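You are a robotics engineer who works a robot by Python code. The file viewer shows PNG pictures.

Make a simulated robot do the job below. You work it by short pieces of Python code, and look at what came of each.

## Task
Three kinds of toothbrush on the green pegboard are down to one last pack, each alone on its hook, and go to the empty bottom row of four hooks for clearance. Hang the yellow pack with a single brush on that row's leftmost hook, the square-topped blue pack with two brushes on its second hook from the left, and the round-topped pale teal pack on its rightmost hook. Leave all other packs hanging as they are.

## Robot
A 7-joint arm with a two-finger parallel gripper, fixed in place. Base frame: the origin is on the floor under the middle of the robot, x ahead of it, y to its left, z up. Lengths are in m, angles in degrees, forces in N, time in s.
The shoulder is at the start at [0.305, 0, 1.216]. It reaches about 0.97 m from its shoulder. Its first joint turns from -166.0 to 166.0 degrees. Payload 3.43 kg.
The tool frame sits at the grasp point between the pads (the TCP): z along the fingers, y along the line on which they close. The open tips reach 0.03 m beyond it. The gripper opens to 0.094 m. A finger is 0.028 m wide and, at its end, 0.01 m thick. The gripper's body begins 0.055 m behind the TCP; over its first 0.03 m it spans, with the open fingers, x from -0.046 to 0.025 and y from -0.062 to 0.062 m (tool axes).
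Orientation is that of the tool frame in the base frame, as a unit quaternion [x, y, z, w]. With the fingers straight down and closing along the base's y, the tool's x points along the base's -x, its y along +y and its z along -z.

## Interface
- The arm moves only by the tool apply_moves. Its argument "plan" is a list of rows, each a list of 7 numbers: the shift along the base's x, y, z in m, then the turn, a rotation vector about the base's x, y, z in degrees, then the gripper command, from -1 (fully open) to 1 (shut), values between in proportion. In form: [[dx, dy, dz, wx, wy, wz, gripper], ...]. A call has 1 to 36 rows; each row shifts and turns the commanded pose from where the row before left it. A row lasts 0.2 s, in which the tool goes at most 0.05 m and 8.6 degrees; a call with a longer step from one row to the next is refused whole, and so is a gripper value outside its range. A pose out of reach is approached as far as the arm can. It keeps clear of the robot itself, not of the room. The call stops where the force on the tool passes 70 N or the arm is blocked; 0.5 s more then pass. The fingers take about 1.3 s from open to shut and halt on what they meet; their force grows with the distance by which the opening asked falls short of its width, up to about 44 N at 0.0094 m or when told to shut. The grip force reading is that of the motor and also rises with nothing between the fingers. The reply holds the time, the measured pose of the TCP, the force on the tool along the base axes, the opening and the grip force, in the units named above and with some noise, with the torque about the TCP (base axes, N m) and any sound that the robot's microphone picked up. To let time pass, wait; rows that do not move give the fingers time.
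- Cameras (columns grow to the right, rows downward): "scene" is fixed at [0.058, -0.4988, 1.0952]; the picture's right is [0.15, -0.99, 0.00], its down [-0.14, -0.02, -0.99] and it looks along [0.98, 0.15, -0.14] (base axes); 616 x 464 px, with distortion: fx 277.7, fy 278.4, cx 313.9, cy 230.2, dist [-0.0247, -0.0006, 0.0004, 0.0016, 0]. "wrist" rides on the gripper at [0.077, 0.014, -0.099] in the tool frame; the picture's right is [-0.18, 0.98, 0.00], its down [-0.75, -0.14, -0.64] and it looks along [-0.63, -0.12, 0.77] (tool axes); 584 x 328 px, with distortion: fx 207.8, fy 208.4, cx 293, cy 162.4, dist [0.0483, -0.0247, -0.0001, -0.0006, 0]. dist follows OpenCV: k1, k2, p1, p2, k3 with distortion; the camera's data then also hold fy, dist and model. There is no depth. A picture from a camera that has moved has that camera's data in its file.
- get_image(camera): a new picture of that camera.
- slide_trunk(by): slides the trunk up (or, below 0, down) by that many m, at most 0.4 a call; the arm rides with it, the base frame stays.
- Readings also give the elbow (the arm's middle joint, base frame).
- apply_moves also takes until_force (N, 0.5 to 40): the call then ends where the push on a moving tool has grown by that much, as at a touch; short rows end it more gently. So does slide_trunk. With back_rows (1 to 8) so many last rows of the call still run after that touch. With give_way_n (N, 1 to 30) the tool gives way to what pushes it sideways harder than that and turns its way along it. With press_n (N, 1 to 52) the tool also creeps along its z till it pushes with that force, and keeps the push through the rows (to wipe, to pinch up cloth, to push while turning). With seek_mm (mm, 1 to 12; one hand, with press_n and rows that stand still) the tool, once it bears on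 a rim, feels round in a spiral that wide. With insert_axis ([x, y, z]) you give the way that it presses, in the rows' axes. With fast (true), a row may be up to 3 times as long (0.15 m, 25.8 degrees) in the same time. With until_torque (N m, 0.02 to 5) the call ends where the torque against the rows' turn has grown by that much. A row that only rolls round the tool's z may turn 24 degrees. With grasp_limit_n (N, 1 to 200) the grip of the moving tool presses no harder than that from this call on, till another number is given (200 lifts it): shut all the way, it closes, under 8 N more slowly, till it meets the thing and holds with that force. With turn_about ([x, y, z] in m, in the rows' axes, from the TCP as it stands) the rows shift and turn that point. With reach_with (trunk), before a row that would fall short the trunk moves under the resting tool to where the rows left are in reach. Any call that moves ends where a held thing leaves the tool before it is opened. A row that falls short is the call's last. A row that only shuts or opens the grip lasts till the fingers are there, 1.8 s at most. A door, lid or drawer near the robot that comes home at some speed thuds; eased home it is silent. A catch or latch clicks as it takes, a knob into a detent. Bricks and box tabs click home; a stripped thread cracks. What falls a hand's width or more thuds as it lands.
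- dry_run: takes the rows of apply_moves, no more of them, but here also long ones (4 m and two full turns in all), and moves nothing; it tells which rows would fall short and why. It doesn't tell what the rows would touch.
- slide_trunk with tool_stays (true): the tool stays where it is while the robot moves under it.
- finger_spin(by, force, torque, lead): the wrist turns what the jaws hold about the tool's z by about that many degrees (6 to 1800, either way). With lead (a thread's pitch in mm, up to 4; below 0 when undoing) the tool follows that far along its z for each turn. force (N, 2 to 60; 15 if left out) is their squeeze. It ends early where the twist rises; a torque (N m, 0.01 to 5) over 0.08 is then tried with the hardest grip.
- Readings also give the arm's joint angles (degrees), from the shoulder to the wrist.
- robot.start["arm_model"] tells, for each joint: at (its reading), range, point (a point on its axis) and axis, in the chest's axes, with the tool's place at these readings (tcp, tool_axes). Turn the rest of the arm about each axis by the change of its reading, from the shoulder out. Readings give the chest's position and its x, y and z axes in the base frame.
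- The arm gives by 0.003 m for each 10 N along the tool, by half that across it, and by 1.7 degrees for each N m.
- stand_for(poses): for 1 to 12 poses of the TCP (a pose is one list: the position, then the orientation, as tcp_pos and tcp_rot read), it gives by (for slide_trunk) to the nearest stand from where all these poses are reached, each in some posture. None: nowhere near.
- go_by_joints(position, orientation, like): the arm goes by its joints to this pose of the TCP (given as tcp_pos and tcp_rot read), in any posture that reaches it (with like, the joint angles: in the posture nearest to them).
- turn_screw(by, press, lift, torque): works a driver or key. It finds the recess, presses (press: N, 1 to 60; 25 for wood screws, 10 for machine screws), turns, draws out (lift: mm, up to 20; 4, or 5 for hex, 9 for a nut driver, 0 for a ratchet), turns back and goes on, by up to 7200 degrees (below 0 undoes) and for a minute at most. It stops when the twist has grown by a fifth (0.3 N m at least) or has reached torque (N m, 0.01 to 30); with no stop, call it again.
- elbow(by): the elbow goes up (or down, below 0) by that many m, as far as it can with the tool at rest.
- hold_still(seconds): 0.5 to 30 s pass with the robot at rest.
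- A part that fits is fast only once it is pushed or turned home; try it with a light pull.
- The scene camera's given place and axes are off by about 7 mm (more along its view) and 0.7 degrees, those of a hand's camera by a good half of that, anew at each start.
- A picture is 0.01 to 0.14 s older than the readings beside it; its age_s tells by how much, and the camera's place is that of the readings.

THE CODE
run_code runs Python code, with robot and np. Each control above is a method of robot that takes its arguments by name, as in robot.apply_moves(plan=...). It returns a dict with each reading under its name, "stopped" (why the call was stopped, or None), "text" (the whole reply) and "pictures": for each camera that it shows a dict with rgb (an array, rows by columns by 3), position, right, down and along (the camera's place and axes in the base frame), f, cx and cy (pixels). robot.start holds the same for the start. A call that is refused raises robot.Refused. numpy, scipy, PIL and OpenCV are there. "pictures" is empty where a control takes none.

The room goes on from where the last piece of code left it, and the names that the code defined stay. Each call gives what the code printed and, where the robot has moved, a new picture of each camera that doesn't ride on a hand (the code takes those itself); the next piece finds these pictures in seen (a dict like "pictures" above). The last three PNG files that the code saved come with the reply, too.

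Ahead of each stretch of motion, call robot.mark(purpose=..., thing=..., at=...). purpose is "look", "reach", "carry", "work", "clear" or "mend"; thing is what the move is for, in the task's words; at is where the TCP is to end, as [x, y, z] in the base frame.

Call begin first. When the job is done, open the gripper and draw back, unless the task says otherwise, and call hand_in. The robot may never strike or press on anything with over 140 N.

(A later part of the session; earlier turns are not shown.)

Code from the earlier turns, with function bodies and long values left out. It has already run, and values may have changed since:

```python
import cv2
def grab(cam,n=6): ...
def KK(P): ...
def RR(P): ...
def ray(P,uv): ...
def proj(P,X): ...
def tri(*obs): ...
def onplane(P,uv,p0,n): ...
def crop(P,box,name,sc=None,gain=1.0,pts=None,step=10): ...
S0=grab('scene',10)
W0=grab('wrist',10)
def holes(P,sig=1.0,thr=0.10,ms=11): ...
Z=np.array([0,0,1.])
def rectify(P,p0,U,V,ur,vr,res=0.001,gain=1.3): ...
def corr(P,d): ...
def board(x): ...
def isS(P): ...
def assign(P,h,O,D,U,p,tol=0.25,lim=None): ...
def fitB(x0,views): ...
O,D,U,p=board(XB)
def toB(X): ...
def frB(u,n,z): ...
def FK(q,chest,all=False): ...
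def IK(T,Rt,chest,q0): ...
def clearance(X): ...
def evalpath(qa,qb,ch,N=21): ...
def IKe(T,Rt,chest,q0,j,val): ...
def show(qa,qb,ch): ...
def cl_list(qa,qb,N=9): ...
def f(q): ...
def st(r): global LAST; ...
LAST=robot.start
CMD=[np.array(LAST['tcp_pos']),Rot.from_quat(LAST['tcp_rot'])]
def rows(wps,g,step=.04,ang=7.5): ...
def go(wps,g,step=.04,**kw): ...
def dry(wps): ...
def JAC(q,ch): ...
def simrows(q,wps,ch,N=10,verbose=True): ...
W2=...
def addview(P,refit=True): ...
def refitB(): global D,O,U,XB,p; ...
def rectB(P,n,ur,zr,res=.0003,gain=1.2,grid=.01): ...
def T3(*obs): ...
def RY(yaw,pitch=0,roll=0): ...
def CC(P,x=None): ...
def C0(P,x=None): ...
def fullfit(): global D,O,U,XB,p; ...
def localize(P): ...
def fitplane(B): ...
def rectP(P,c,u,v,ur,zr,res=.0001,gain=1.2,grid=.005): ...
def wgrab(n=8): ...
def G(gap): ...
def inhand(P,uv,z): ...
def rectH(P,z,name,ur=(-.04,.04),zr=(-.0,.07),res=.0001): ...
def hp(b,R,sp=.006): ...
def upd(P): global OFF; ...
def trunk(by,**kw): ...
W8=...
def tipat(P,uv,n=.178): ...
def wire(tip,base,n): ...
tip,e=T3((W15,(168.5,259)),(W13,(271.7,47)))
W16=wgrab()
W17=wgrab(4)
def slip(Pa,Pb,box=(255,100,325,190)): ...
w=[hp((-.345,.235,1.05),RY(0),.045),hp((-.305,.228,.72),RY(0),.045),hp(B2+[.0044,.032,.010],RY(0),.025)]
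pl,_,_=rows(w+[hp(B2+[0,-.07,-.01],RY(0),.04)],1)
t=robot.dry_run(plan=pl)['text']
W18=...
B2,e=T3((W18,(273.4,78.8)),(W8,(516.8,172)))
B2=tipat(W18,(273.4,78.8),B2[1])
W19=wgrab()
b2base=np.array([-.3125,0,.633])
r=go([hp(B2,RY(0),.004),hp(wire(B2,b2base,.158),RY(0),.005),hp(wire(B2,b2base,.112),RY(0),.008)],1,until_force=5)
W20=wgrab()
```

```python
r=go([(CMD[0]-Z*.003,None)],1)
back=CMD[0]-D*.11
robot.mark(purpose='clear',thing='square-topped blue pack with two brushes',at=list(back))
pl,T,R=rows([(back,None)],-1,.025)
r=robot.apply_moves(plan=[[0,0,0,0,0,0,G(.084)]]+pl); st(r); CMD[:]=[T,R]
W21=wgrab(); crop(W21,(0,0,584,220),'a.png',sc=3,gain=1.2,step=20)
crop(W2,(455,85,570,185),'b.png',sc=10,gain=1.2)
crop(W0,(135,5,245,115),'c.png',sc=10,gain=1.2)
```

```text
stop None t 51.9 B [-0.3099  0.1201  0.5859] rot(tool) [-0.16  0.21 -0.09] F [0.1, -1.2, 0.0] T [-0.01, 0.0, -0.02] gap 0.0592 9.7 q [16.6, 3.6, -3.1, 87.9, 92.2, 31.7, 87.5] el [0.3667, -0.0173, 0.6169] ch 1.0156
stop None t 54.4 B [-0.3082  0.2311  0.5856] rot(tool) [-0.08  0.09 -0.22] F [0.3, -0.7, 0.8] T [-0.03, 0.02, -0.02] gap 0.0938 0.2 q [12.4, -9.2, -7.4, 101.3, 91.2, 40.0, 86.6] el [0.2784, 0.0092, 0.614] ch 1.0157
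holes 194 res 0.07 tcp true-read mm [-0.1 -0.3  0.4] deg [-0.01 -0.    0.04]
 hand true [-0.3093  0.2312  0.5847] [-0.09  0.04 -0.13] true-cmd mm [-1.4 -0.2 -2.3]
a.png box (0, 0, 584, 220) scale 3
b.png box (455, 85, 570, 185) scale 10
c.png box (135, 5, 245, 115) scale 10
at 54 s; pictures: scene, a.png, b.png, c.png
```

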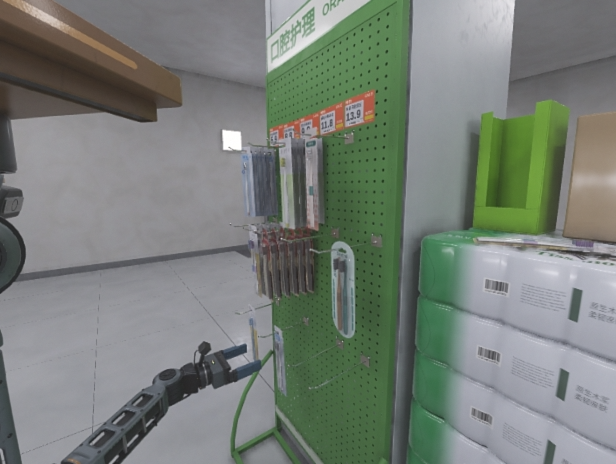

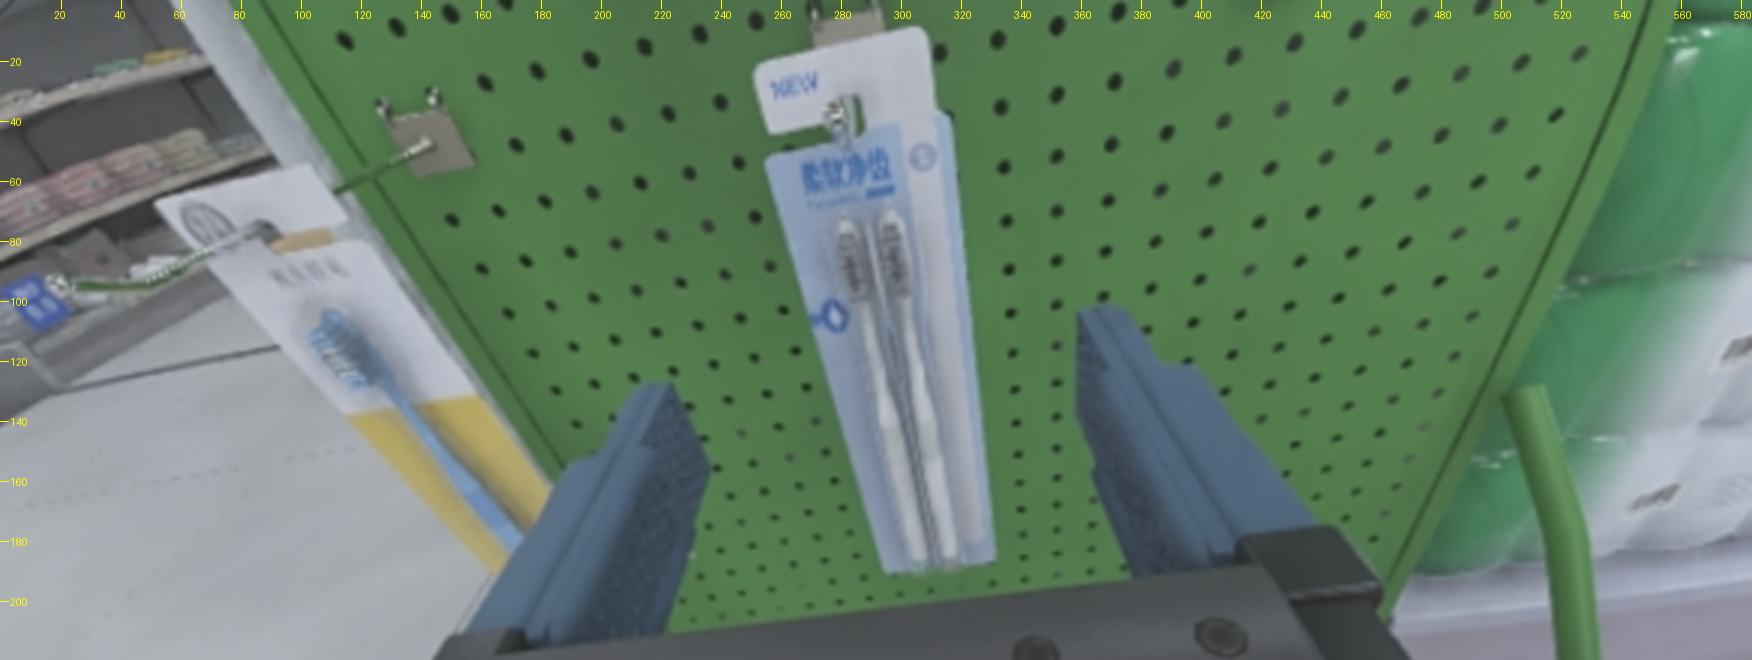

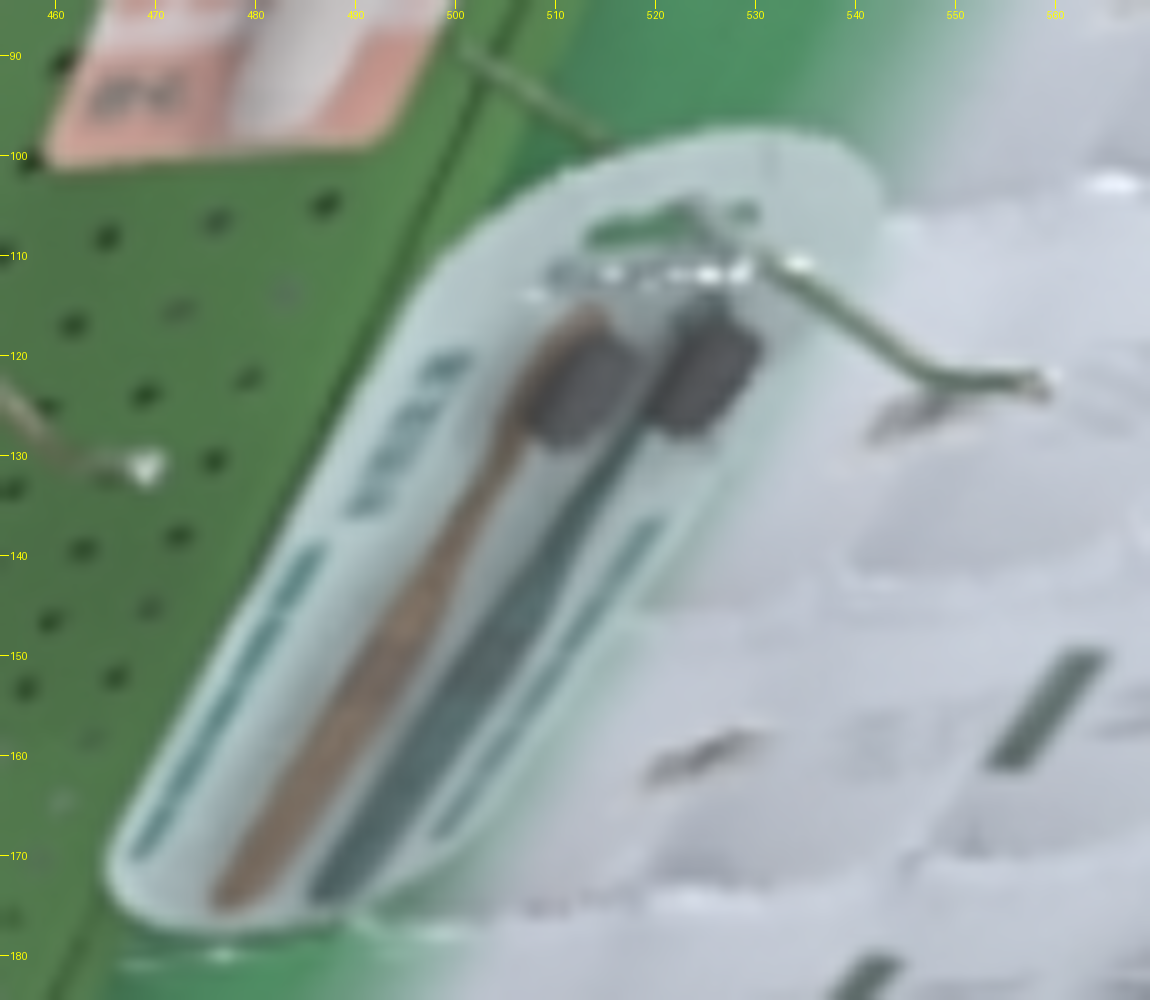

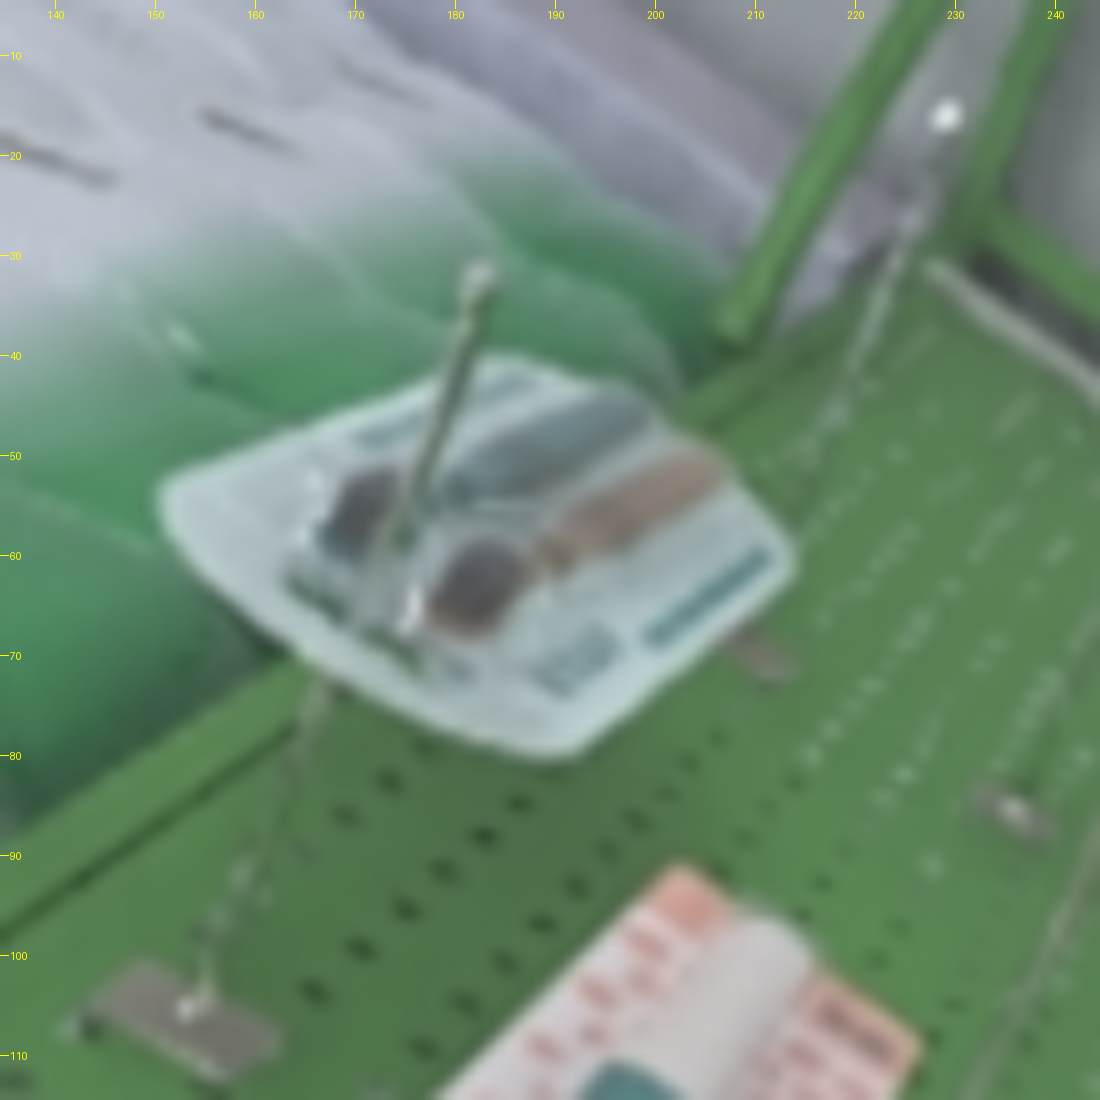

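```python
Te={}
for k,v in {'LT':[(W2,(486.3,138.6)),(W0,(199.5,68.8)),(S0,(333,277.5))],'LB':[(W2,(467.8,170.3)),(W0,(211.3,59.8)),(S0,(334,318.5))],
'RT':[(W2,(520.3,136)),(W0,(170,48.8)),(S0,(351.5,286.7))],'RB':[(W2,(498,168.3)),(W0,(187.8,42.3)),(S0,(352,330.5))],'wire':[(W2,(524,105.5)),(W0,(170,66)),(S0,(341,248))],
'tip':[(W2,(558.3,123)),(W0,(182.4,32.3)),(S0,(310,249.2))],'bend':[(W2,(548,122.3)),(S0,(318.5,252))],'b4':[(W0,(229,16)),(S0,(309.3,387.5))]}.items():
    Te[k],e=T3(*v); print(k,Te[k],e)
c,n_,u_,v_=fitplane([Te[k] for k in ('LT','LB','RT','RB','wire')])
for P,uv in ((S0,(330.3,265)),(S0,(354.3,270)),(W0,(194,78)),(W0,(155,50.7))): print(toB(onplane(CC(P),uv,c,n_)))
for up in (.25,.32,.355):
  for yaw in (0,-8):
    w=[(frB(-.15,.24,.907-up),RY(yaw/2)),(frB(-.035,.225,.907-up),RY(yaw)),(frB(-.022,.12,.907-up),RY(yaw)),(frB(-.03,.23,.925-up),RY(-4))]
    pl,_,_=rows(w,-1); print(up,yaw,len(pl),robot.dry_run(plan=pl)['text'])
print(LAST['trunk travel left (down, up)'])
```

```text
LT [-0.055   0.0992  0.8774] [ 0.1  0.1 -0.2  0.2 -0.2  0.1]
LB [-0.0556  0.0923  0.7734] [ 0.1  0.2  0.3 -0.1  0.4 -0.3]
RT [0.0118 0.1032 0.8756] [ 0.2 -0.1  0.1  0.1  0.   0.1]
RB [0.0105 0.0973 0.7728] [-0.2  0.3 -0.2 -0.2  0.1 -0.3]
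wire [-0.0199  0.1074  0.9553] [ 0.3  0.3 -0.4  0.6 -0.4  0.2]
tip [-0.0266  0.1846  0.9629] [-0.3  0.2 -0.  -0.2  0.2 -0.2]
bend [-0.0232  0.1662  0.9539] [ 0.1 -0.4 -0.2  0.3]
b4 [-0.036   0.1824  0.6402] [ 0.  -0.   0.1 -0. ]
yaw -3.9 pitch 3.8
[-0.0625  0.1008  0.9065]
[0.0233 0.1073 0.9165]
[-0.0625  0.1027  0.9361]
[0.019  0.1079 0.9295]
0.25 0 14 every row is in reach
0.25 -8 14 every row is in reach
0.32 0 13 every row is in reach
0.32 -8 13 every row is in reach
0.355 0 14 every row is in reach
0.355 -8 14 every row is in reach
[-0.131, 0.359]
at 54 s; pictures: scene
```

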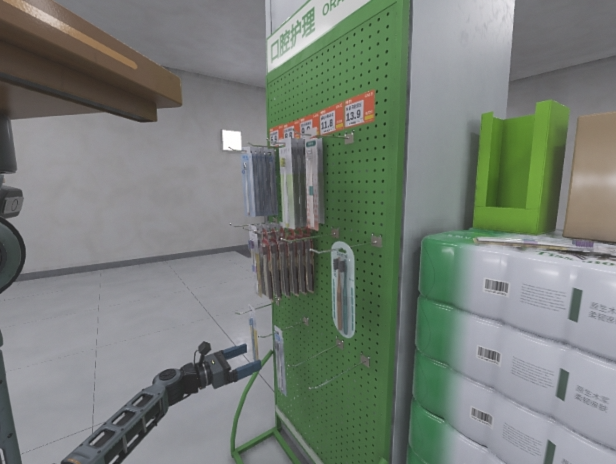

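```python
robot.mark(purpose='reach',thing='round-topped pale teal pack',at=list(frB(-.022,.116,.907)))
r=go([(frB(-.15,.24,.587),RY(-2)),(frB(-.030,.236,.588),RY(-4))],-1)
W22=wgrab(); crop(W22,(0,0,584,260),'a.png',sc=3,gain=1.2,step=20,pts=proj(CC(W22),frB(*Te['b4'])))
if r['stopped'] is None and toB(W22['tcpT'])[1]>.228:
    r=trunk(.32)
    W23=wgrab(); crop(W23,(140,0,460,220),'b.png',sc=5,gain=1.2,pts=proj(CC(W23),[frB(*Te[k]) for k in ('tip','wire','LT','RT')]))
```

```text
stop None t 57.2 B [-0.0315  0.2349  0.5857] rot(tool) [-3.71 -0.15 -0.06] F [0.1, 0.0, -1.0] T [-0.03, 0.03, 0.03] gap 0.0938 0.1 q [24.7, -22.8, 19.2, 111.4, 96.4, 6.3, 90.9] el [0.1894, 0.0385, 0.629] ch 1.0154
holes 218 res 0.06 tcp true-read mm [-0.9  2.   0.4] deg [0.09 0.1  0.1 ]
 hand true [-0.0321  0.2357  0.5872] [-3.92 -0.14 -0.04] true-cmd mm [-2.1 -0.3 -0.8]
a.png box (0, 0, 584, 260) scale 3
stop None t 61.6 B [-0.0309  0.2338  0.9069] rot(tool) [-3.53 -0.22 -0.09] F [0.2, 0.3, -0.4] T [0.01, 0.01, 0.0] gap 0.0938 0.0 q [24.3, -22.8, 19.5, 111.4, 96.5, 6.4, 90.9] el [0.1891, 0.0398, 0.9508] ch 1.3335
holes 79 res 0.07 tcp true-read mm [-1.2  0.7  0.7] deg [ 0.08  0.14 -0.07]
 hand true [-0.0318  0.235   0.9068] [-3.84 -0.2  -0.05] true-cmd mm [-0.9  1.1 -0.1]
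b.png box (140, 0, 460, 220) scale 5
at 62 s; pictures: scene, a.png, b.png
```

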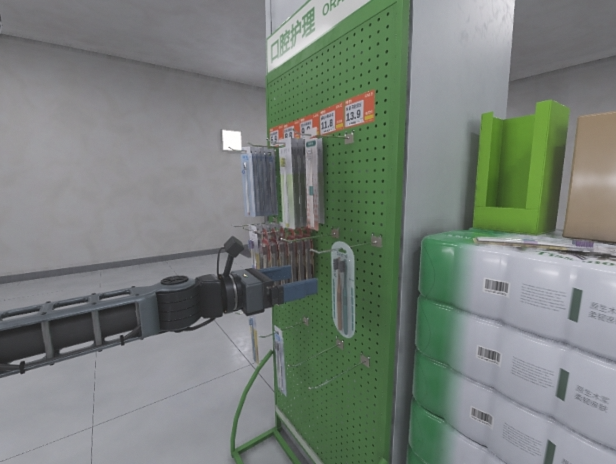

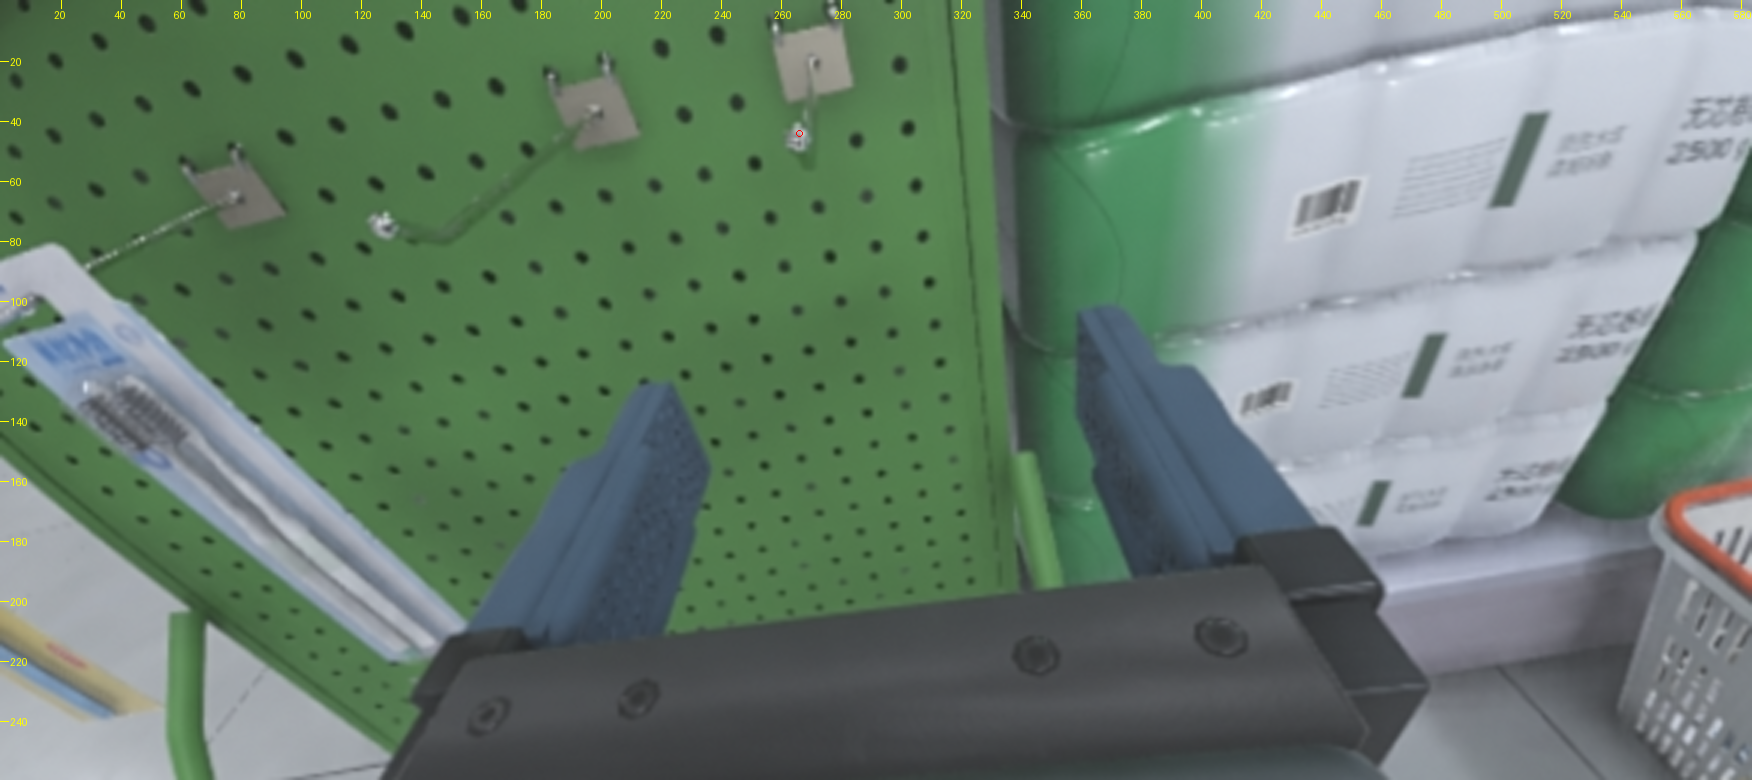

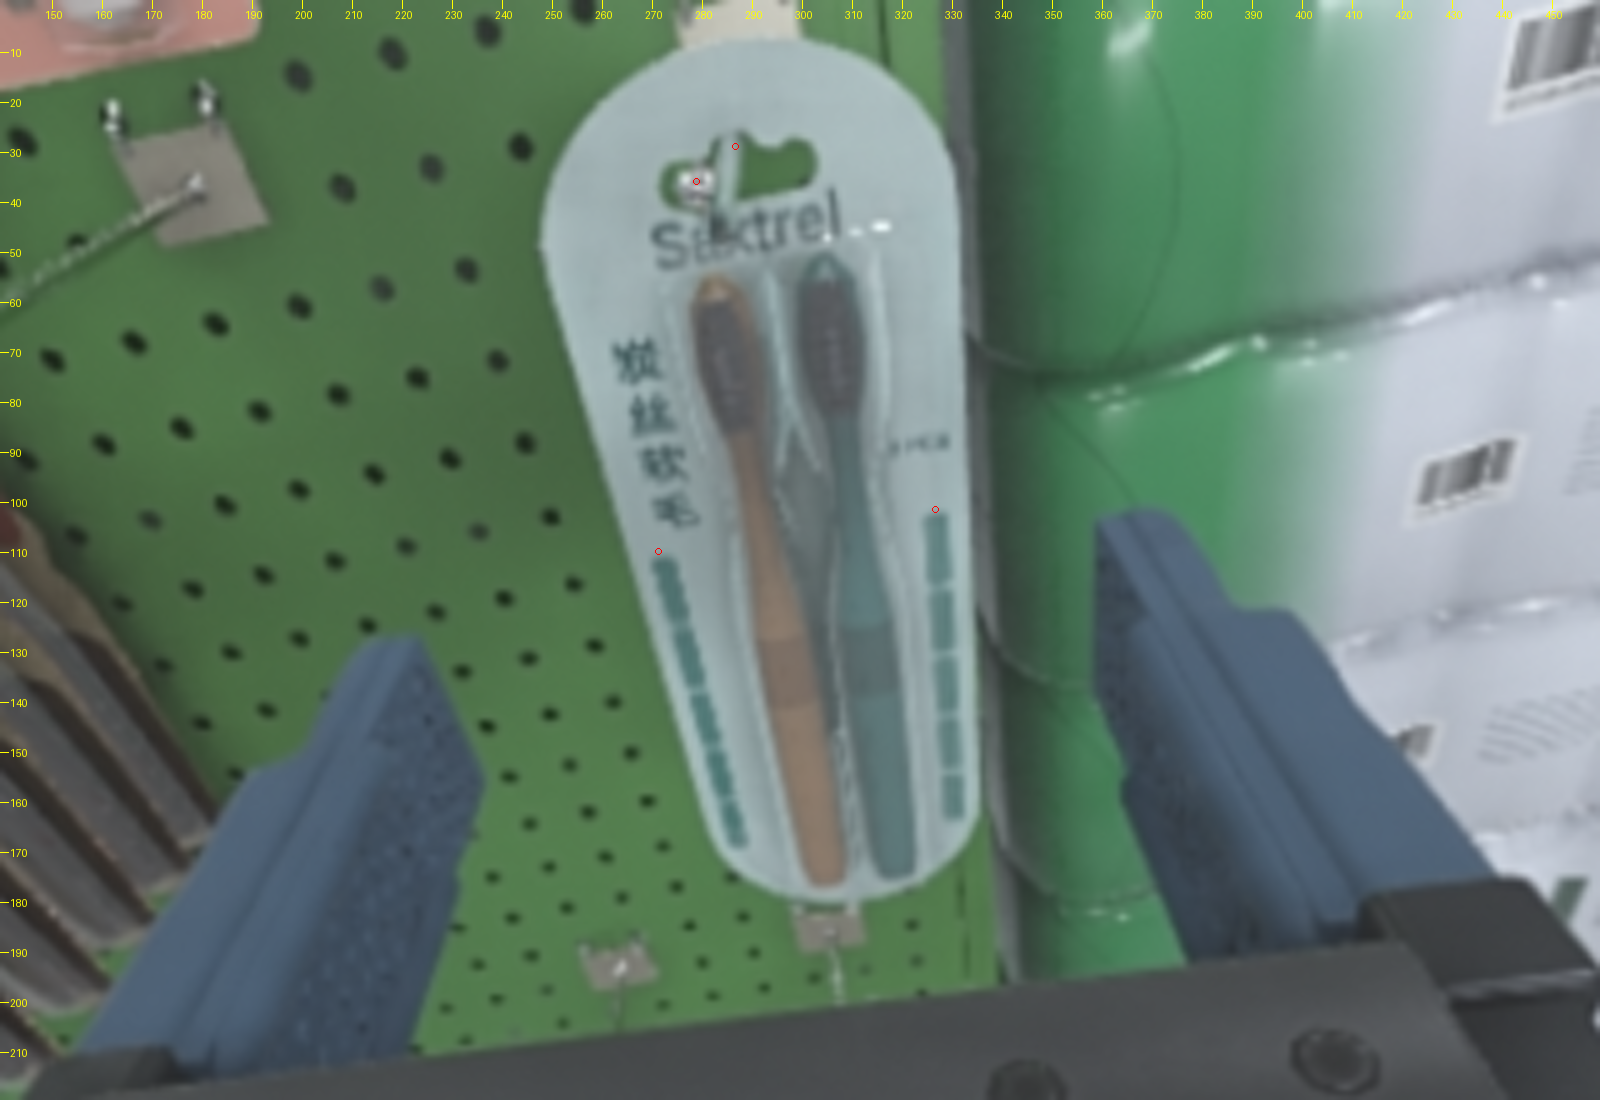

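```python
cw=onplane(CC(W23),(286.5,28.7),c,n_); print(toB(cw))
rectP(CC(W23),cw,u_,v_,(-.05,.05),(-.09,.025)).save('a.png')
eL=onplane(CC(W23),(257.6,84),c,n_); eR=onplane(CC(W23),(332.3,72),c,n_); print(toB(eL),toB(eR),np.linalg.norm(eL-eR))
print(T3((W22,(265.7,45.3)),(S0,(309.3,387.5)),(W0,(229,16))))
```

```text
[-0.02    0.1069  0.9553]
[-0.0616  0.1011  0.9109] [0.0199 0.1065 0.9083] 0.08180227026224017
(array([-0.0362,  0.1823,  0.6397]), array([ 0.2, -0.5,  0.1,  0.1,  0.1,  0.1]))
at 62 s; pictures: a.png
```

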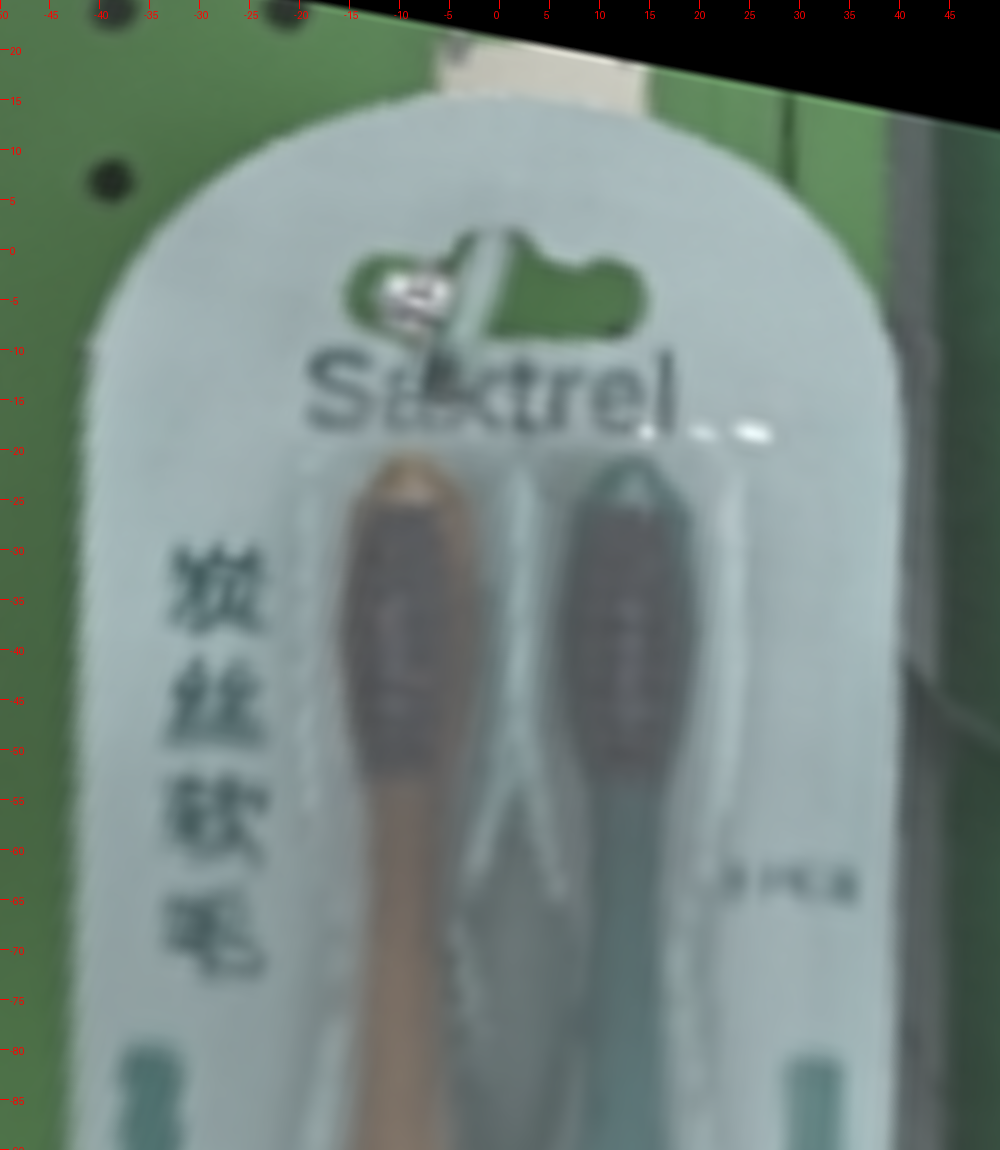

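```python
Rg=RY(-3.9); off=W23['tcpT']-CMD[0]
Gt=frB(-.0208,.1038,.909)-Rg@np.array([0,-.001,.0125])-off-D*.0015
r=go([(Gt-Rg[:,2]*.04,Rg,.025),(Gt,Rg,.011)],-1)
W24=wgrab(); crop(W24,(140,0,460,220),'a.png',sc=4,gain=1.2,pts=proj(CC(W24),[frB(*Te[k]) for k in ('tip','bend','wire','LT','RT')]))
for X in (eL,eR): print(W24['RT'].T@(X-W24['tcpT']))
```

```text
stop None t 64.4 B [-0.02    0.1175  0.9094] rot(tool) [-4.33 -0.19 -0.17] F [-0.2, -0.1, -0.9] T [0.01, 0.02, 0.0] gap 0.0938 0.1 q [-11.7, -8.8, 56.9, 97.6, 127.6, 5.6, 59.6] el [0.2712, -0.0408, 0.9347] ch 1.3336
holes 36 res 0.07 tcp true-read mm [-1.8  0.2  1.1] deg [ 0.04  0.16 -0.07]
 hand true [-0.0206  0.1177  0.9096] [-4.32 -0.09 -0.11] true-cmd mm [-0.8  1.   0.5]
a.png box (140, 0, 460, 220) scale 4
[ 0.0014 -0.0422  0.0134]
[-0.0013  0.0396  0.0142]
at 64 s; pictures: scene, a.png
```

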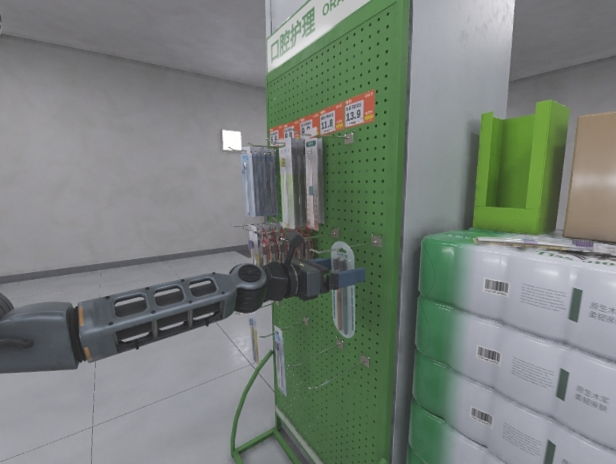

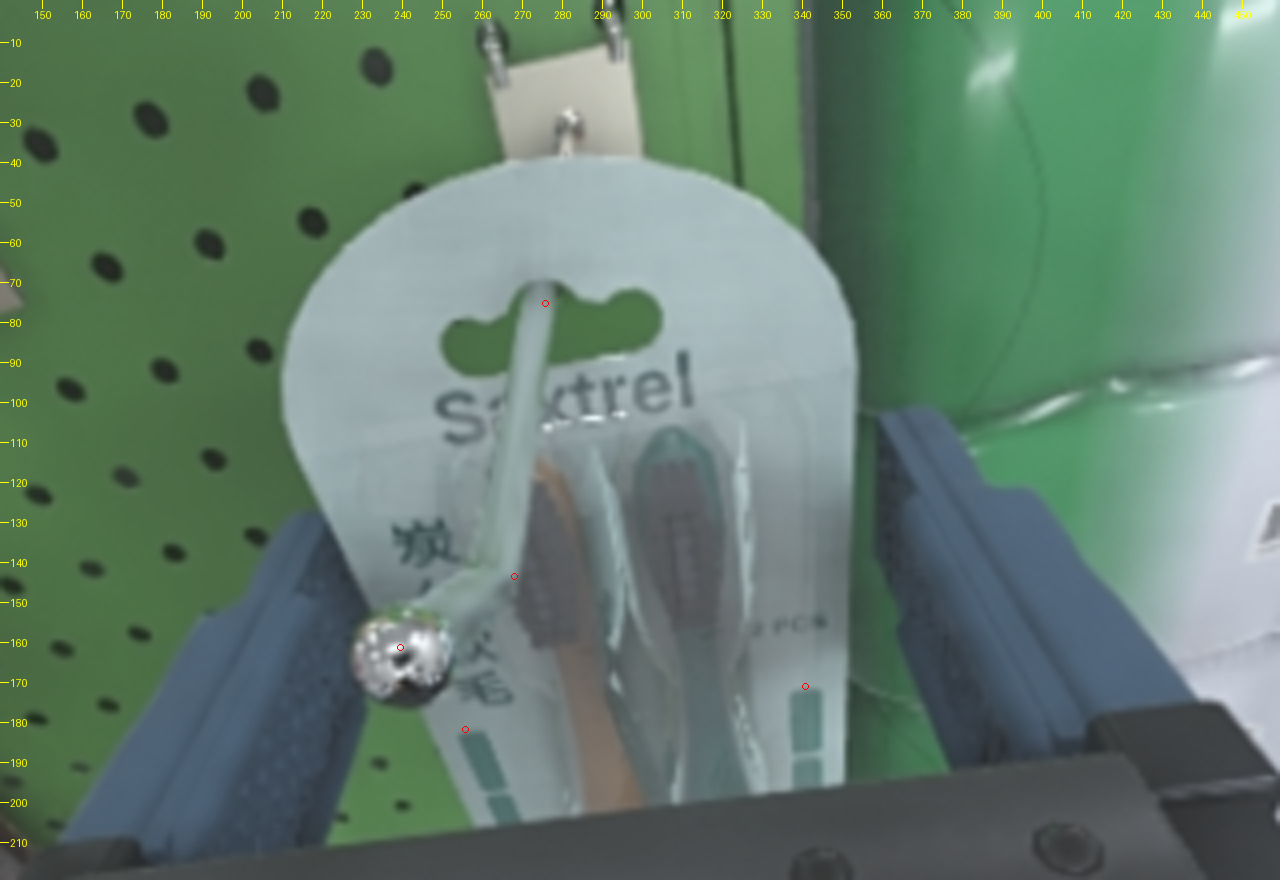

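```python
r=robot.apply_moves(plan=[[0,0,0,0,0,0,1]]); st(r)
W25=wgrab(); rectH(W25,.0108,'b.png',ur=(-.05,.05)); slip(W24,W25,(280,80,340,190))
tip,e=T3((W24,(240,163.5)),(W23,(278.8,36.5))); bend,e2=T3((W24,(262,145)),(W2,(548,122.3)),(S0,(318.5,252))); print(tip,e,bend,e2)
```

```text
stop None t 66.3 B [-0.0205  0.1174  0.9094] rot(tool) [-4.25  0.22  0.09] F [1.7, -0.6, -0.1] T [0.0, -0.03, -0.01] gap 0.0796 10.8 q [-9.9, -8.4, 55.6, 97.4, 126.6, 4.8, 60.4] el [0.274, -0.036, 0.9358] ch 1.3336
  > mean force: [-0.09, -0.13, 0.0]
holes 41 res 0.05 tcp true-read mm [-0.3  1.3  0.5] deg [ 0.1  -0.03 -0.03]
 hand true [-0.0208  0.1178  0.9094] [-4.27  0.24  0.12] true-cmd mm [-1.   1.1  0.3]
slip px 0 0 0.984827
[-0.0266  0.1849  0.9626] [-0.2 -0.1  0.1  0. ] [-0.0242  0.1663  0.954 ] [ 2.9 -0.9 -0.4 -0.3 -0.5  0.2]
at 66 s; pictures: scene, b.png
```

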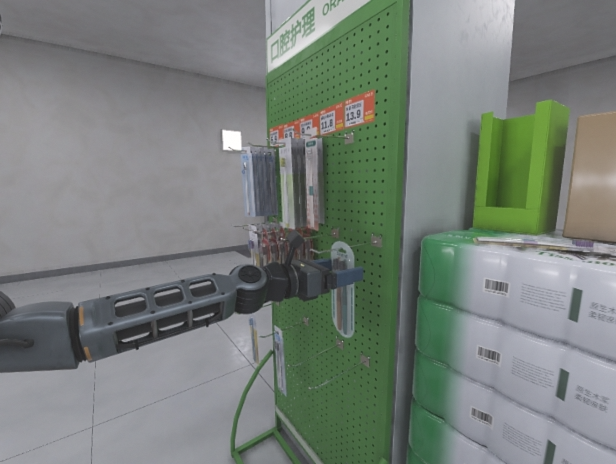

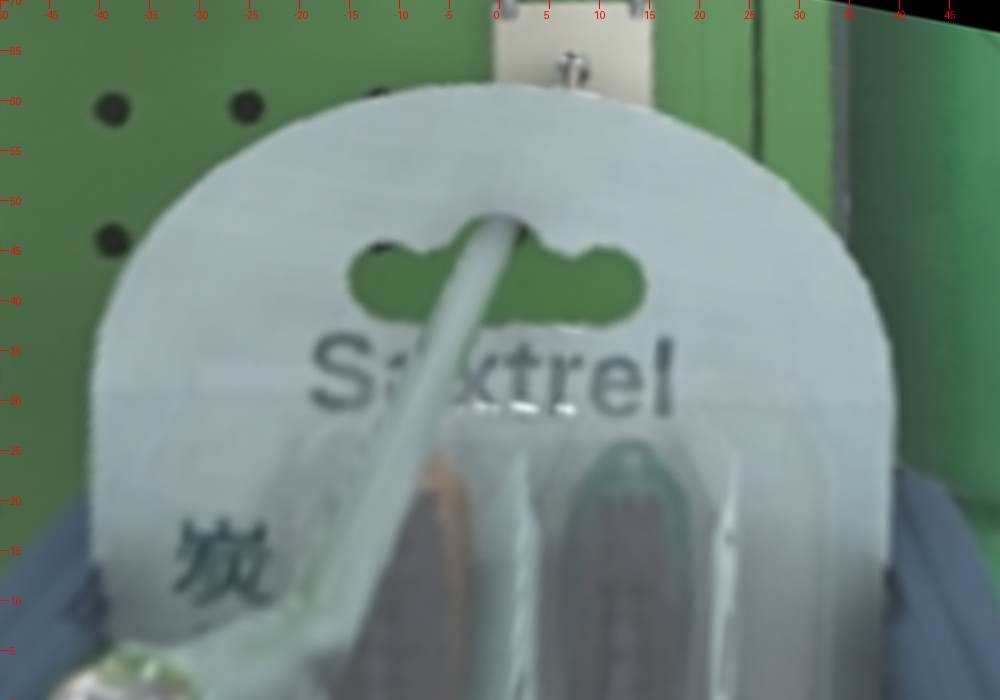

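```python
H=np.array([.0428,-.0002,.0108]); upd(W25)
robot.mark(purpose='carry',thing='round-topped pale teal pack',at=list(frB(-.037,.124,.587)))
r=go([hp((-.0207,.111,.9545),RY(-3.9)),hp((-.025,.163,.9537),RY(-2),.009)],1)
W26=wgrab(); upd(W26); slip(W25,W26,(280,80,340,190)); crop(W26,(220,30,340,120),'a.png',sc=8,gain=1.2,pts=proj(CC(W26),frB(*tip)))
```

```text
hole at [-0.0201  0.1072  0.9522] OFF [-0.9  1.3  0.3]
stop None t 68.0 B [-0.0246  0.1726  0.912 ] rot(tool) [-2.55  0.09 -0.22] F [0.8, 0.3, -0.7] T [-0.02, 0.01, 0.02] gap 0.0796 11.0 q [7.6, -16.1, 35.8, 105.3, 118.4, 5.9, 70.8] el [0.2196, -0.0135, 0.9385] ch 1.3336
holes 42 res 0.06 tcp true-read mm [ 0.2  0.7 -0.2] deg [0.06 0.14 0.01]
 hand true [-0.0258  0.174   0.9123] [-2.57  0.06 -0.19] true-cmd mm [-1.5  1.6  1.7]
hole at [-0.0257  0.1633  0.9551] OFF [-1.6  1.6  1.7]
slip px 0 0 0.9699599
a.png box (220, 30, 340, 120) scale 8
at 68 s; pictures: scene, a.png
```

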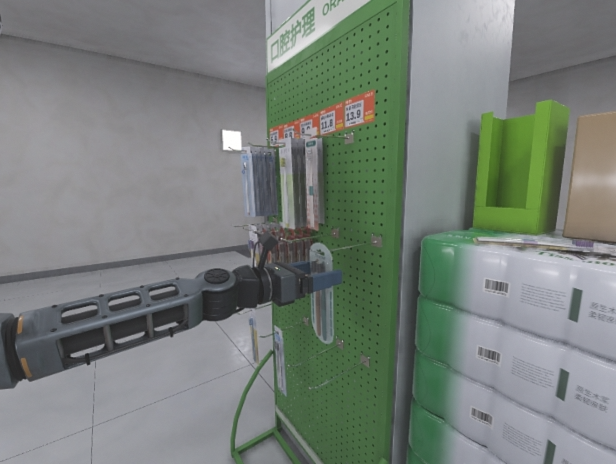

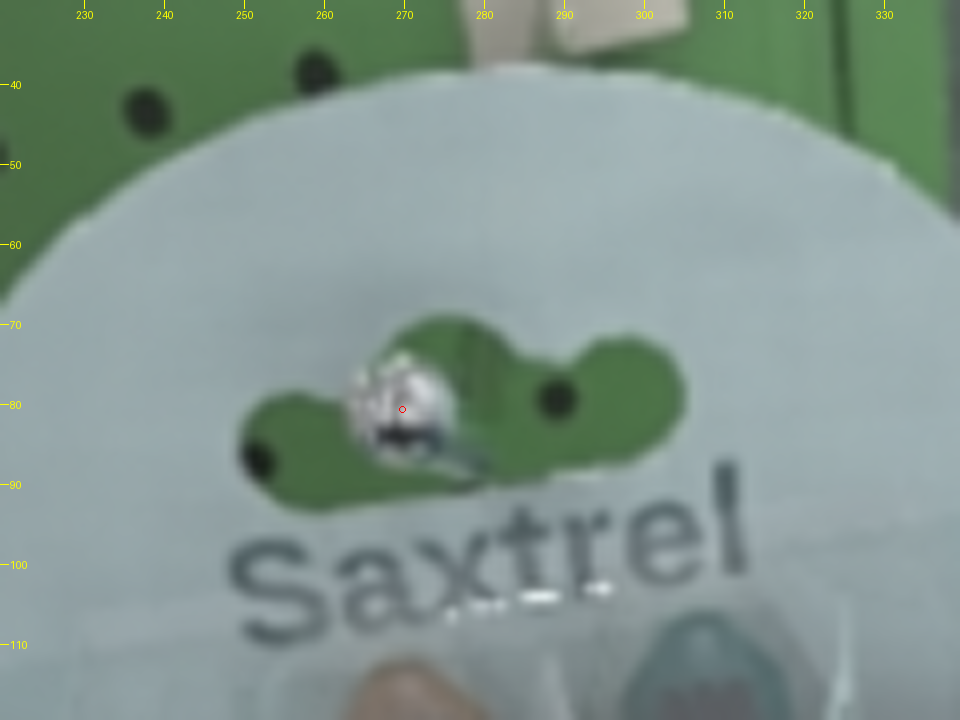

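```python
B4=tipat(W22,(265.7,45.3),.1823); print(B4)
w=[hp((-.0255,.168,.9553),RY(-2),.005),hp(tip,RY(-1.5),.005),hp(tip+[-.0006,.008,.003],RY(-1),.005),hp((B4[0]+.005,.225,.967),RY(0),.016)]
pl,_,_=rows(w,1); t=robot.dry_run(plan=pl)['text']; print(t)
if 'every row' in t:
    r=go(w,1); W27=wgrab(4); upd(W27); hz=toB(W27['tcpT']+W27['RT']@H)
    if r['stopped'] is None and slip(W26,W27,(280,80,340,190))<=1 and hz[1]>.22:
        r=trunk(float(B4[2]+.013-hz[2]))
        W28=wgrab(); upd(W28); crop(W28,(220,30,340,120),'a.png',sc=8,gain=1.2,pts=proj(CC(W28),frB(*B4)))
```

```text
[-0.0364  0.1823  0.6394]
every row is in reach
stop None t 70.5 B [-0.0308  0.2362  0.9227] rot(tool) [-0.45 -0.03  0.07] F [-0.3, 0.2, -1.3] T [0.02, 0.03, 0.01] gap 0.0796 10.6 q [17.2, -24.7, 25.6, 113.9, 115.1, 5.2, 75.4] el [0.1713, 0.0261, 0.9563] ch 1.3336
holes 35 res 0.07 tcp true-read mm [-0.7  0.7  0.4] deg [ 0.06 -0.06  0.02]
 hand true [-0.0308  0.2368  0.9226] [-0.57 -0.01  0.15] true-cmd mm [-1.1  2.5  0.2]
hole at [-0.0307  0.2259  0.9654] OFF [-0.9  2.5  0.2]
slip px 0 0 0.9850293
stop None t 74.7 B [-0.0287  0.2347  0.6104] rot(tool) [-0.37  0.   -0.  ] F [0.3, 0.4, 0.0] T [-0.05, 0.01, 0.0] gap 0.0796 10.6 q [18.1, -24.5, 25.2, 113.9, 117.4, 4.8, 72.9] el [0.1714, 0.0271, 0.6405] ch 1.0222
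holes 117 res 0.06 tcp true-read mm [-0.3  1.3  0.8] deg [0.16 0.14 0.03]
 hand true [-0.0302  0.2372  0.6105] [-0.64  0.09  0.11] true-cmd mm [-1.6  2.5  0.1]
hole at [-0.0302  0.2264  0.6533] OFF [-1.4  2.6  0.1]
a.png box (220, 30, 340, 120) scale 8
at 75 s; pictures: scene, a.png
```

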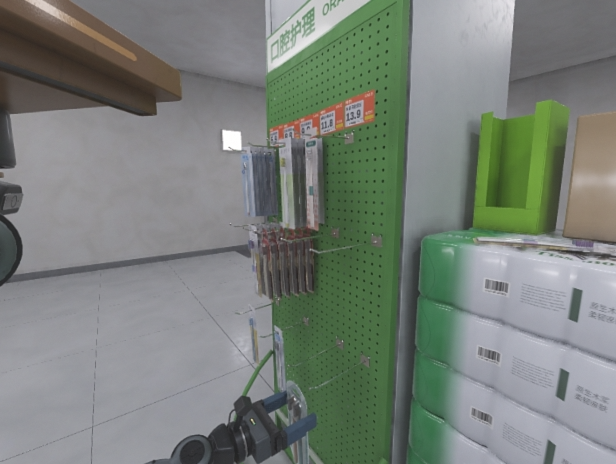

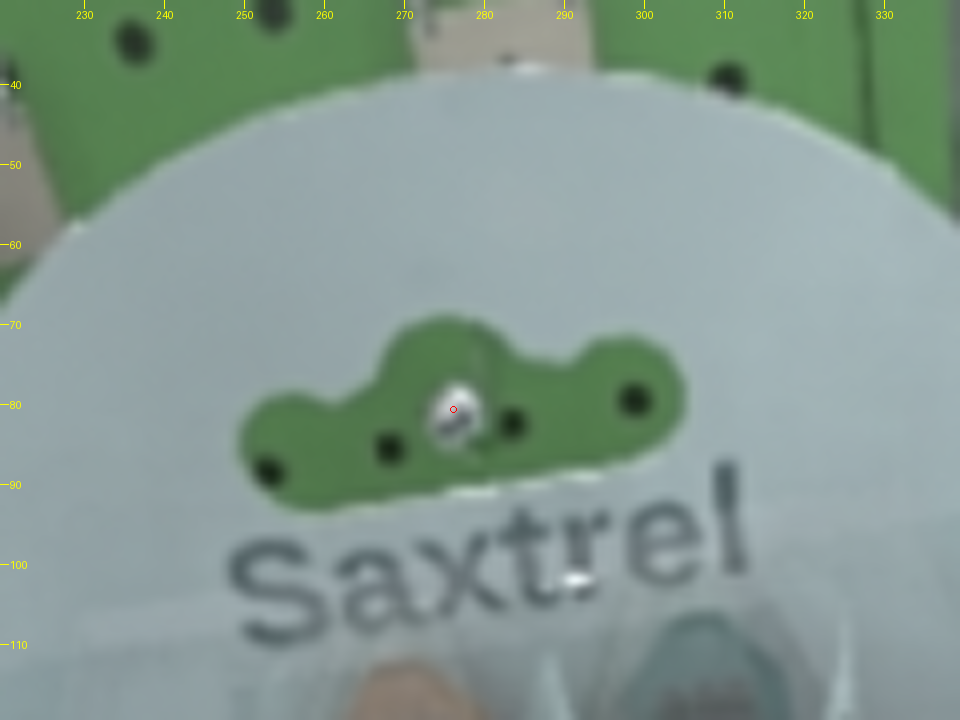

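```python
B4=tipat(W28,(276.3,81.2),.1823); print(B4); b4base=np.array([-.0375,0,.634])
r=go([hp(B4+[.0008,.010,.0028],RY(0),.009)],1)
W29=wgrab(); upd(W29); crop(W29,(220,30,340,120),'b.png',sc=8,gain=1.2,pts=proj(CC(W29),frB(*B4)))
hz=toB(W29['tcpT']+W29['RT']@H)
if r['stopped'] is None and np.abs(hz-B4-[.0008,.010,.0028]).max()<.003:
    r=go([hp(B4,RY(0),.004),hp(wire(B4,b4base,.162),RY(0),.005),hp(wire(B4,b4base,.114),RY(0),.008)],1,until_force=5)
    W30=wgrab(); upd(W30); slip(W29,W30,(280,80,340,190)); crop(W30,(140,0,460,220),'a.png',sc=4,gain=1.2,pts=proj(CC(W30),frB(*B4)))
```

```text
[-0.0364  0.1823  0.639 ]
stop None t 76.2 B [-0.0361  0.2     0.6007] rot(tool) [-0.11  0.04  0.11] F [0.0, -1.1, -0.3] T [0.0, -0.01, -0.01] gap 0.0796 10.5 q [14.2, -19.5, 29.0, 108.4, 117.7, 3.7, 71.7] el [0.1994, 0.0079, 0.6298] ch 1.0222
holes 115 res 0.07 tcp true-read mm [-0.4  0.6  0.7] deg [ 0.21  0.21 -0.05]
 hand true [-0.0359  0.2024  0.5988] [-0.16  0.06  0.09] true-cmd mm [-1.9  1.8 -0.2]
hole at [-0.036   0.1916  0.6416] OFF [-1.8  1.9 -0.1]
b.png box (220, 30, 340, 120) scale 8
stop None t 80.1 B [-0.0356  0.1249  0.5903] rot(tool) [-0.19  0.01  0.18] F [0.9, 0.1, 0.1] T [0.01, 0.04, 0.02] gap 0.0796 11.0 q [-11.8, -10.4, 55.3, 97.1, 122.1, 2.5, 66.5] el [0.259, -0.0431, 0.6246] ch 1.0222
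holes 123 res 0.07 tcp true-read mm [-1.2 -0.1  0.3] deg [ 0.17  0.24 -0.03]
 hand true [-0.0367  0.125   0.5887] [-0.19 -0.    0.04] true-cmd mm [-1.8  2.1 -0.2]
hole at [-0.0368  0.1142  0.6315] OFF [-1.8  2.1 -0.2]
slip px 0 0 0.9762309
a.png box (140, 0, 460, 220) scale 4
at 80 s; pictures: scene, b.png, a.png
```

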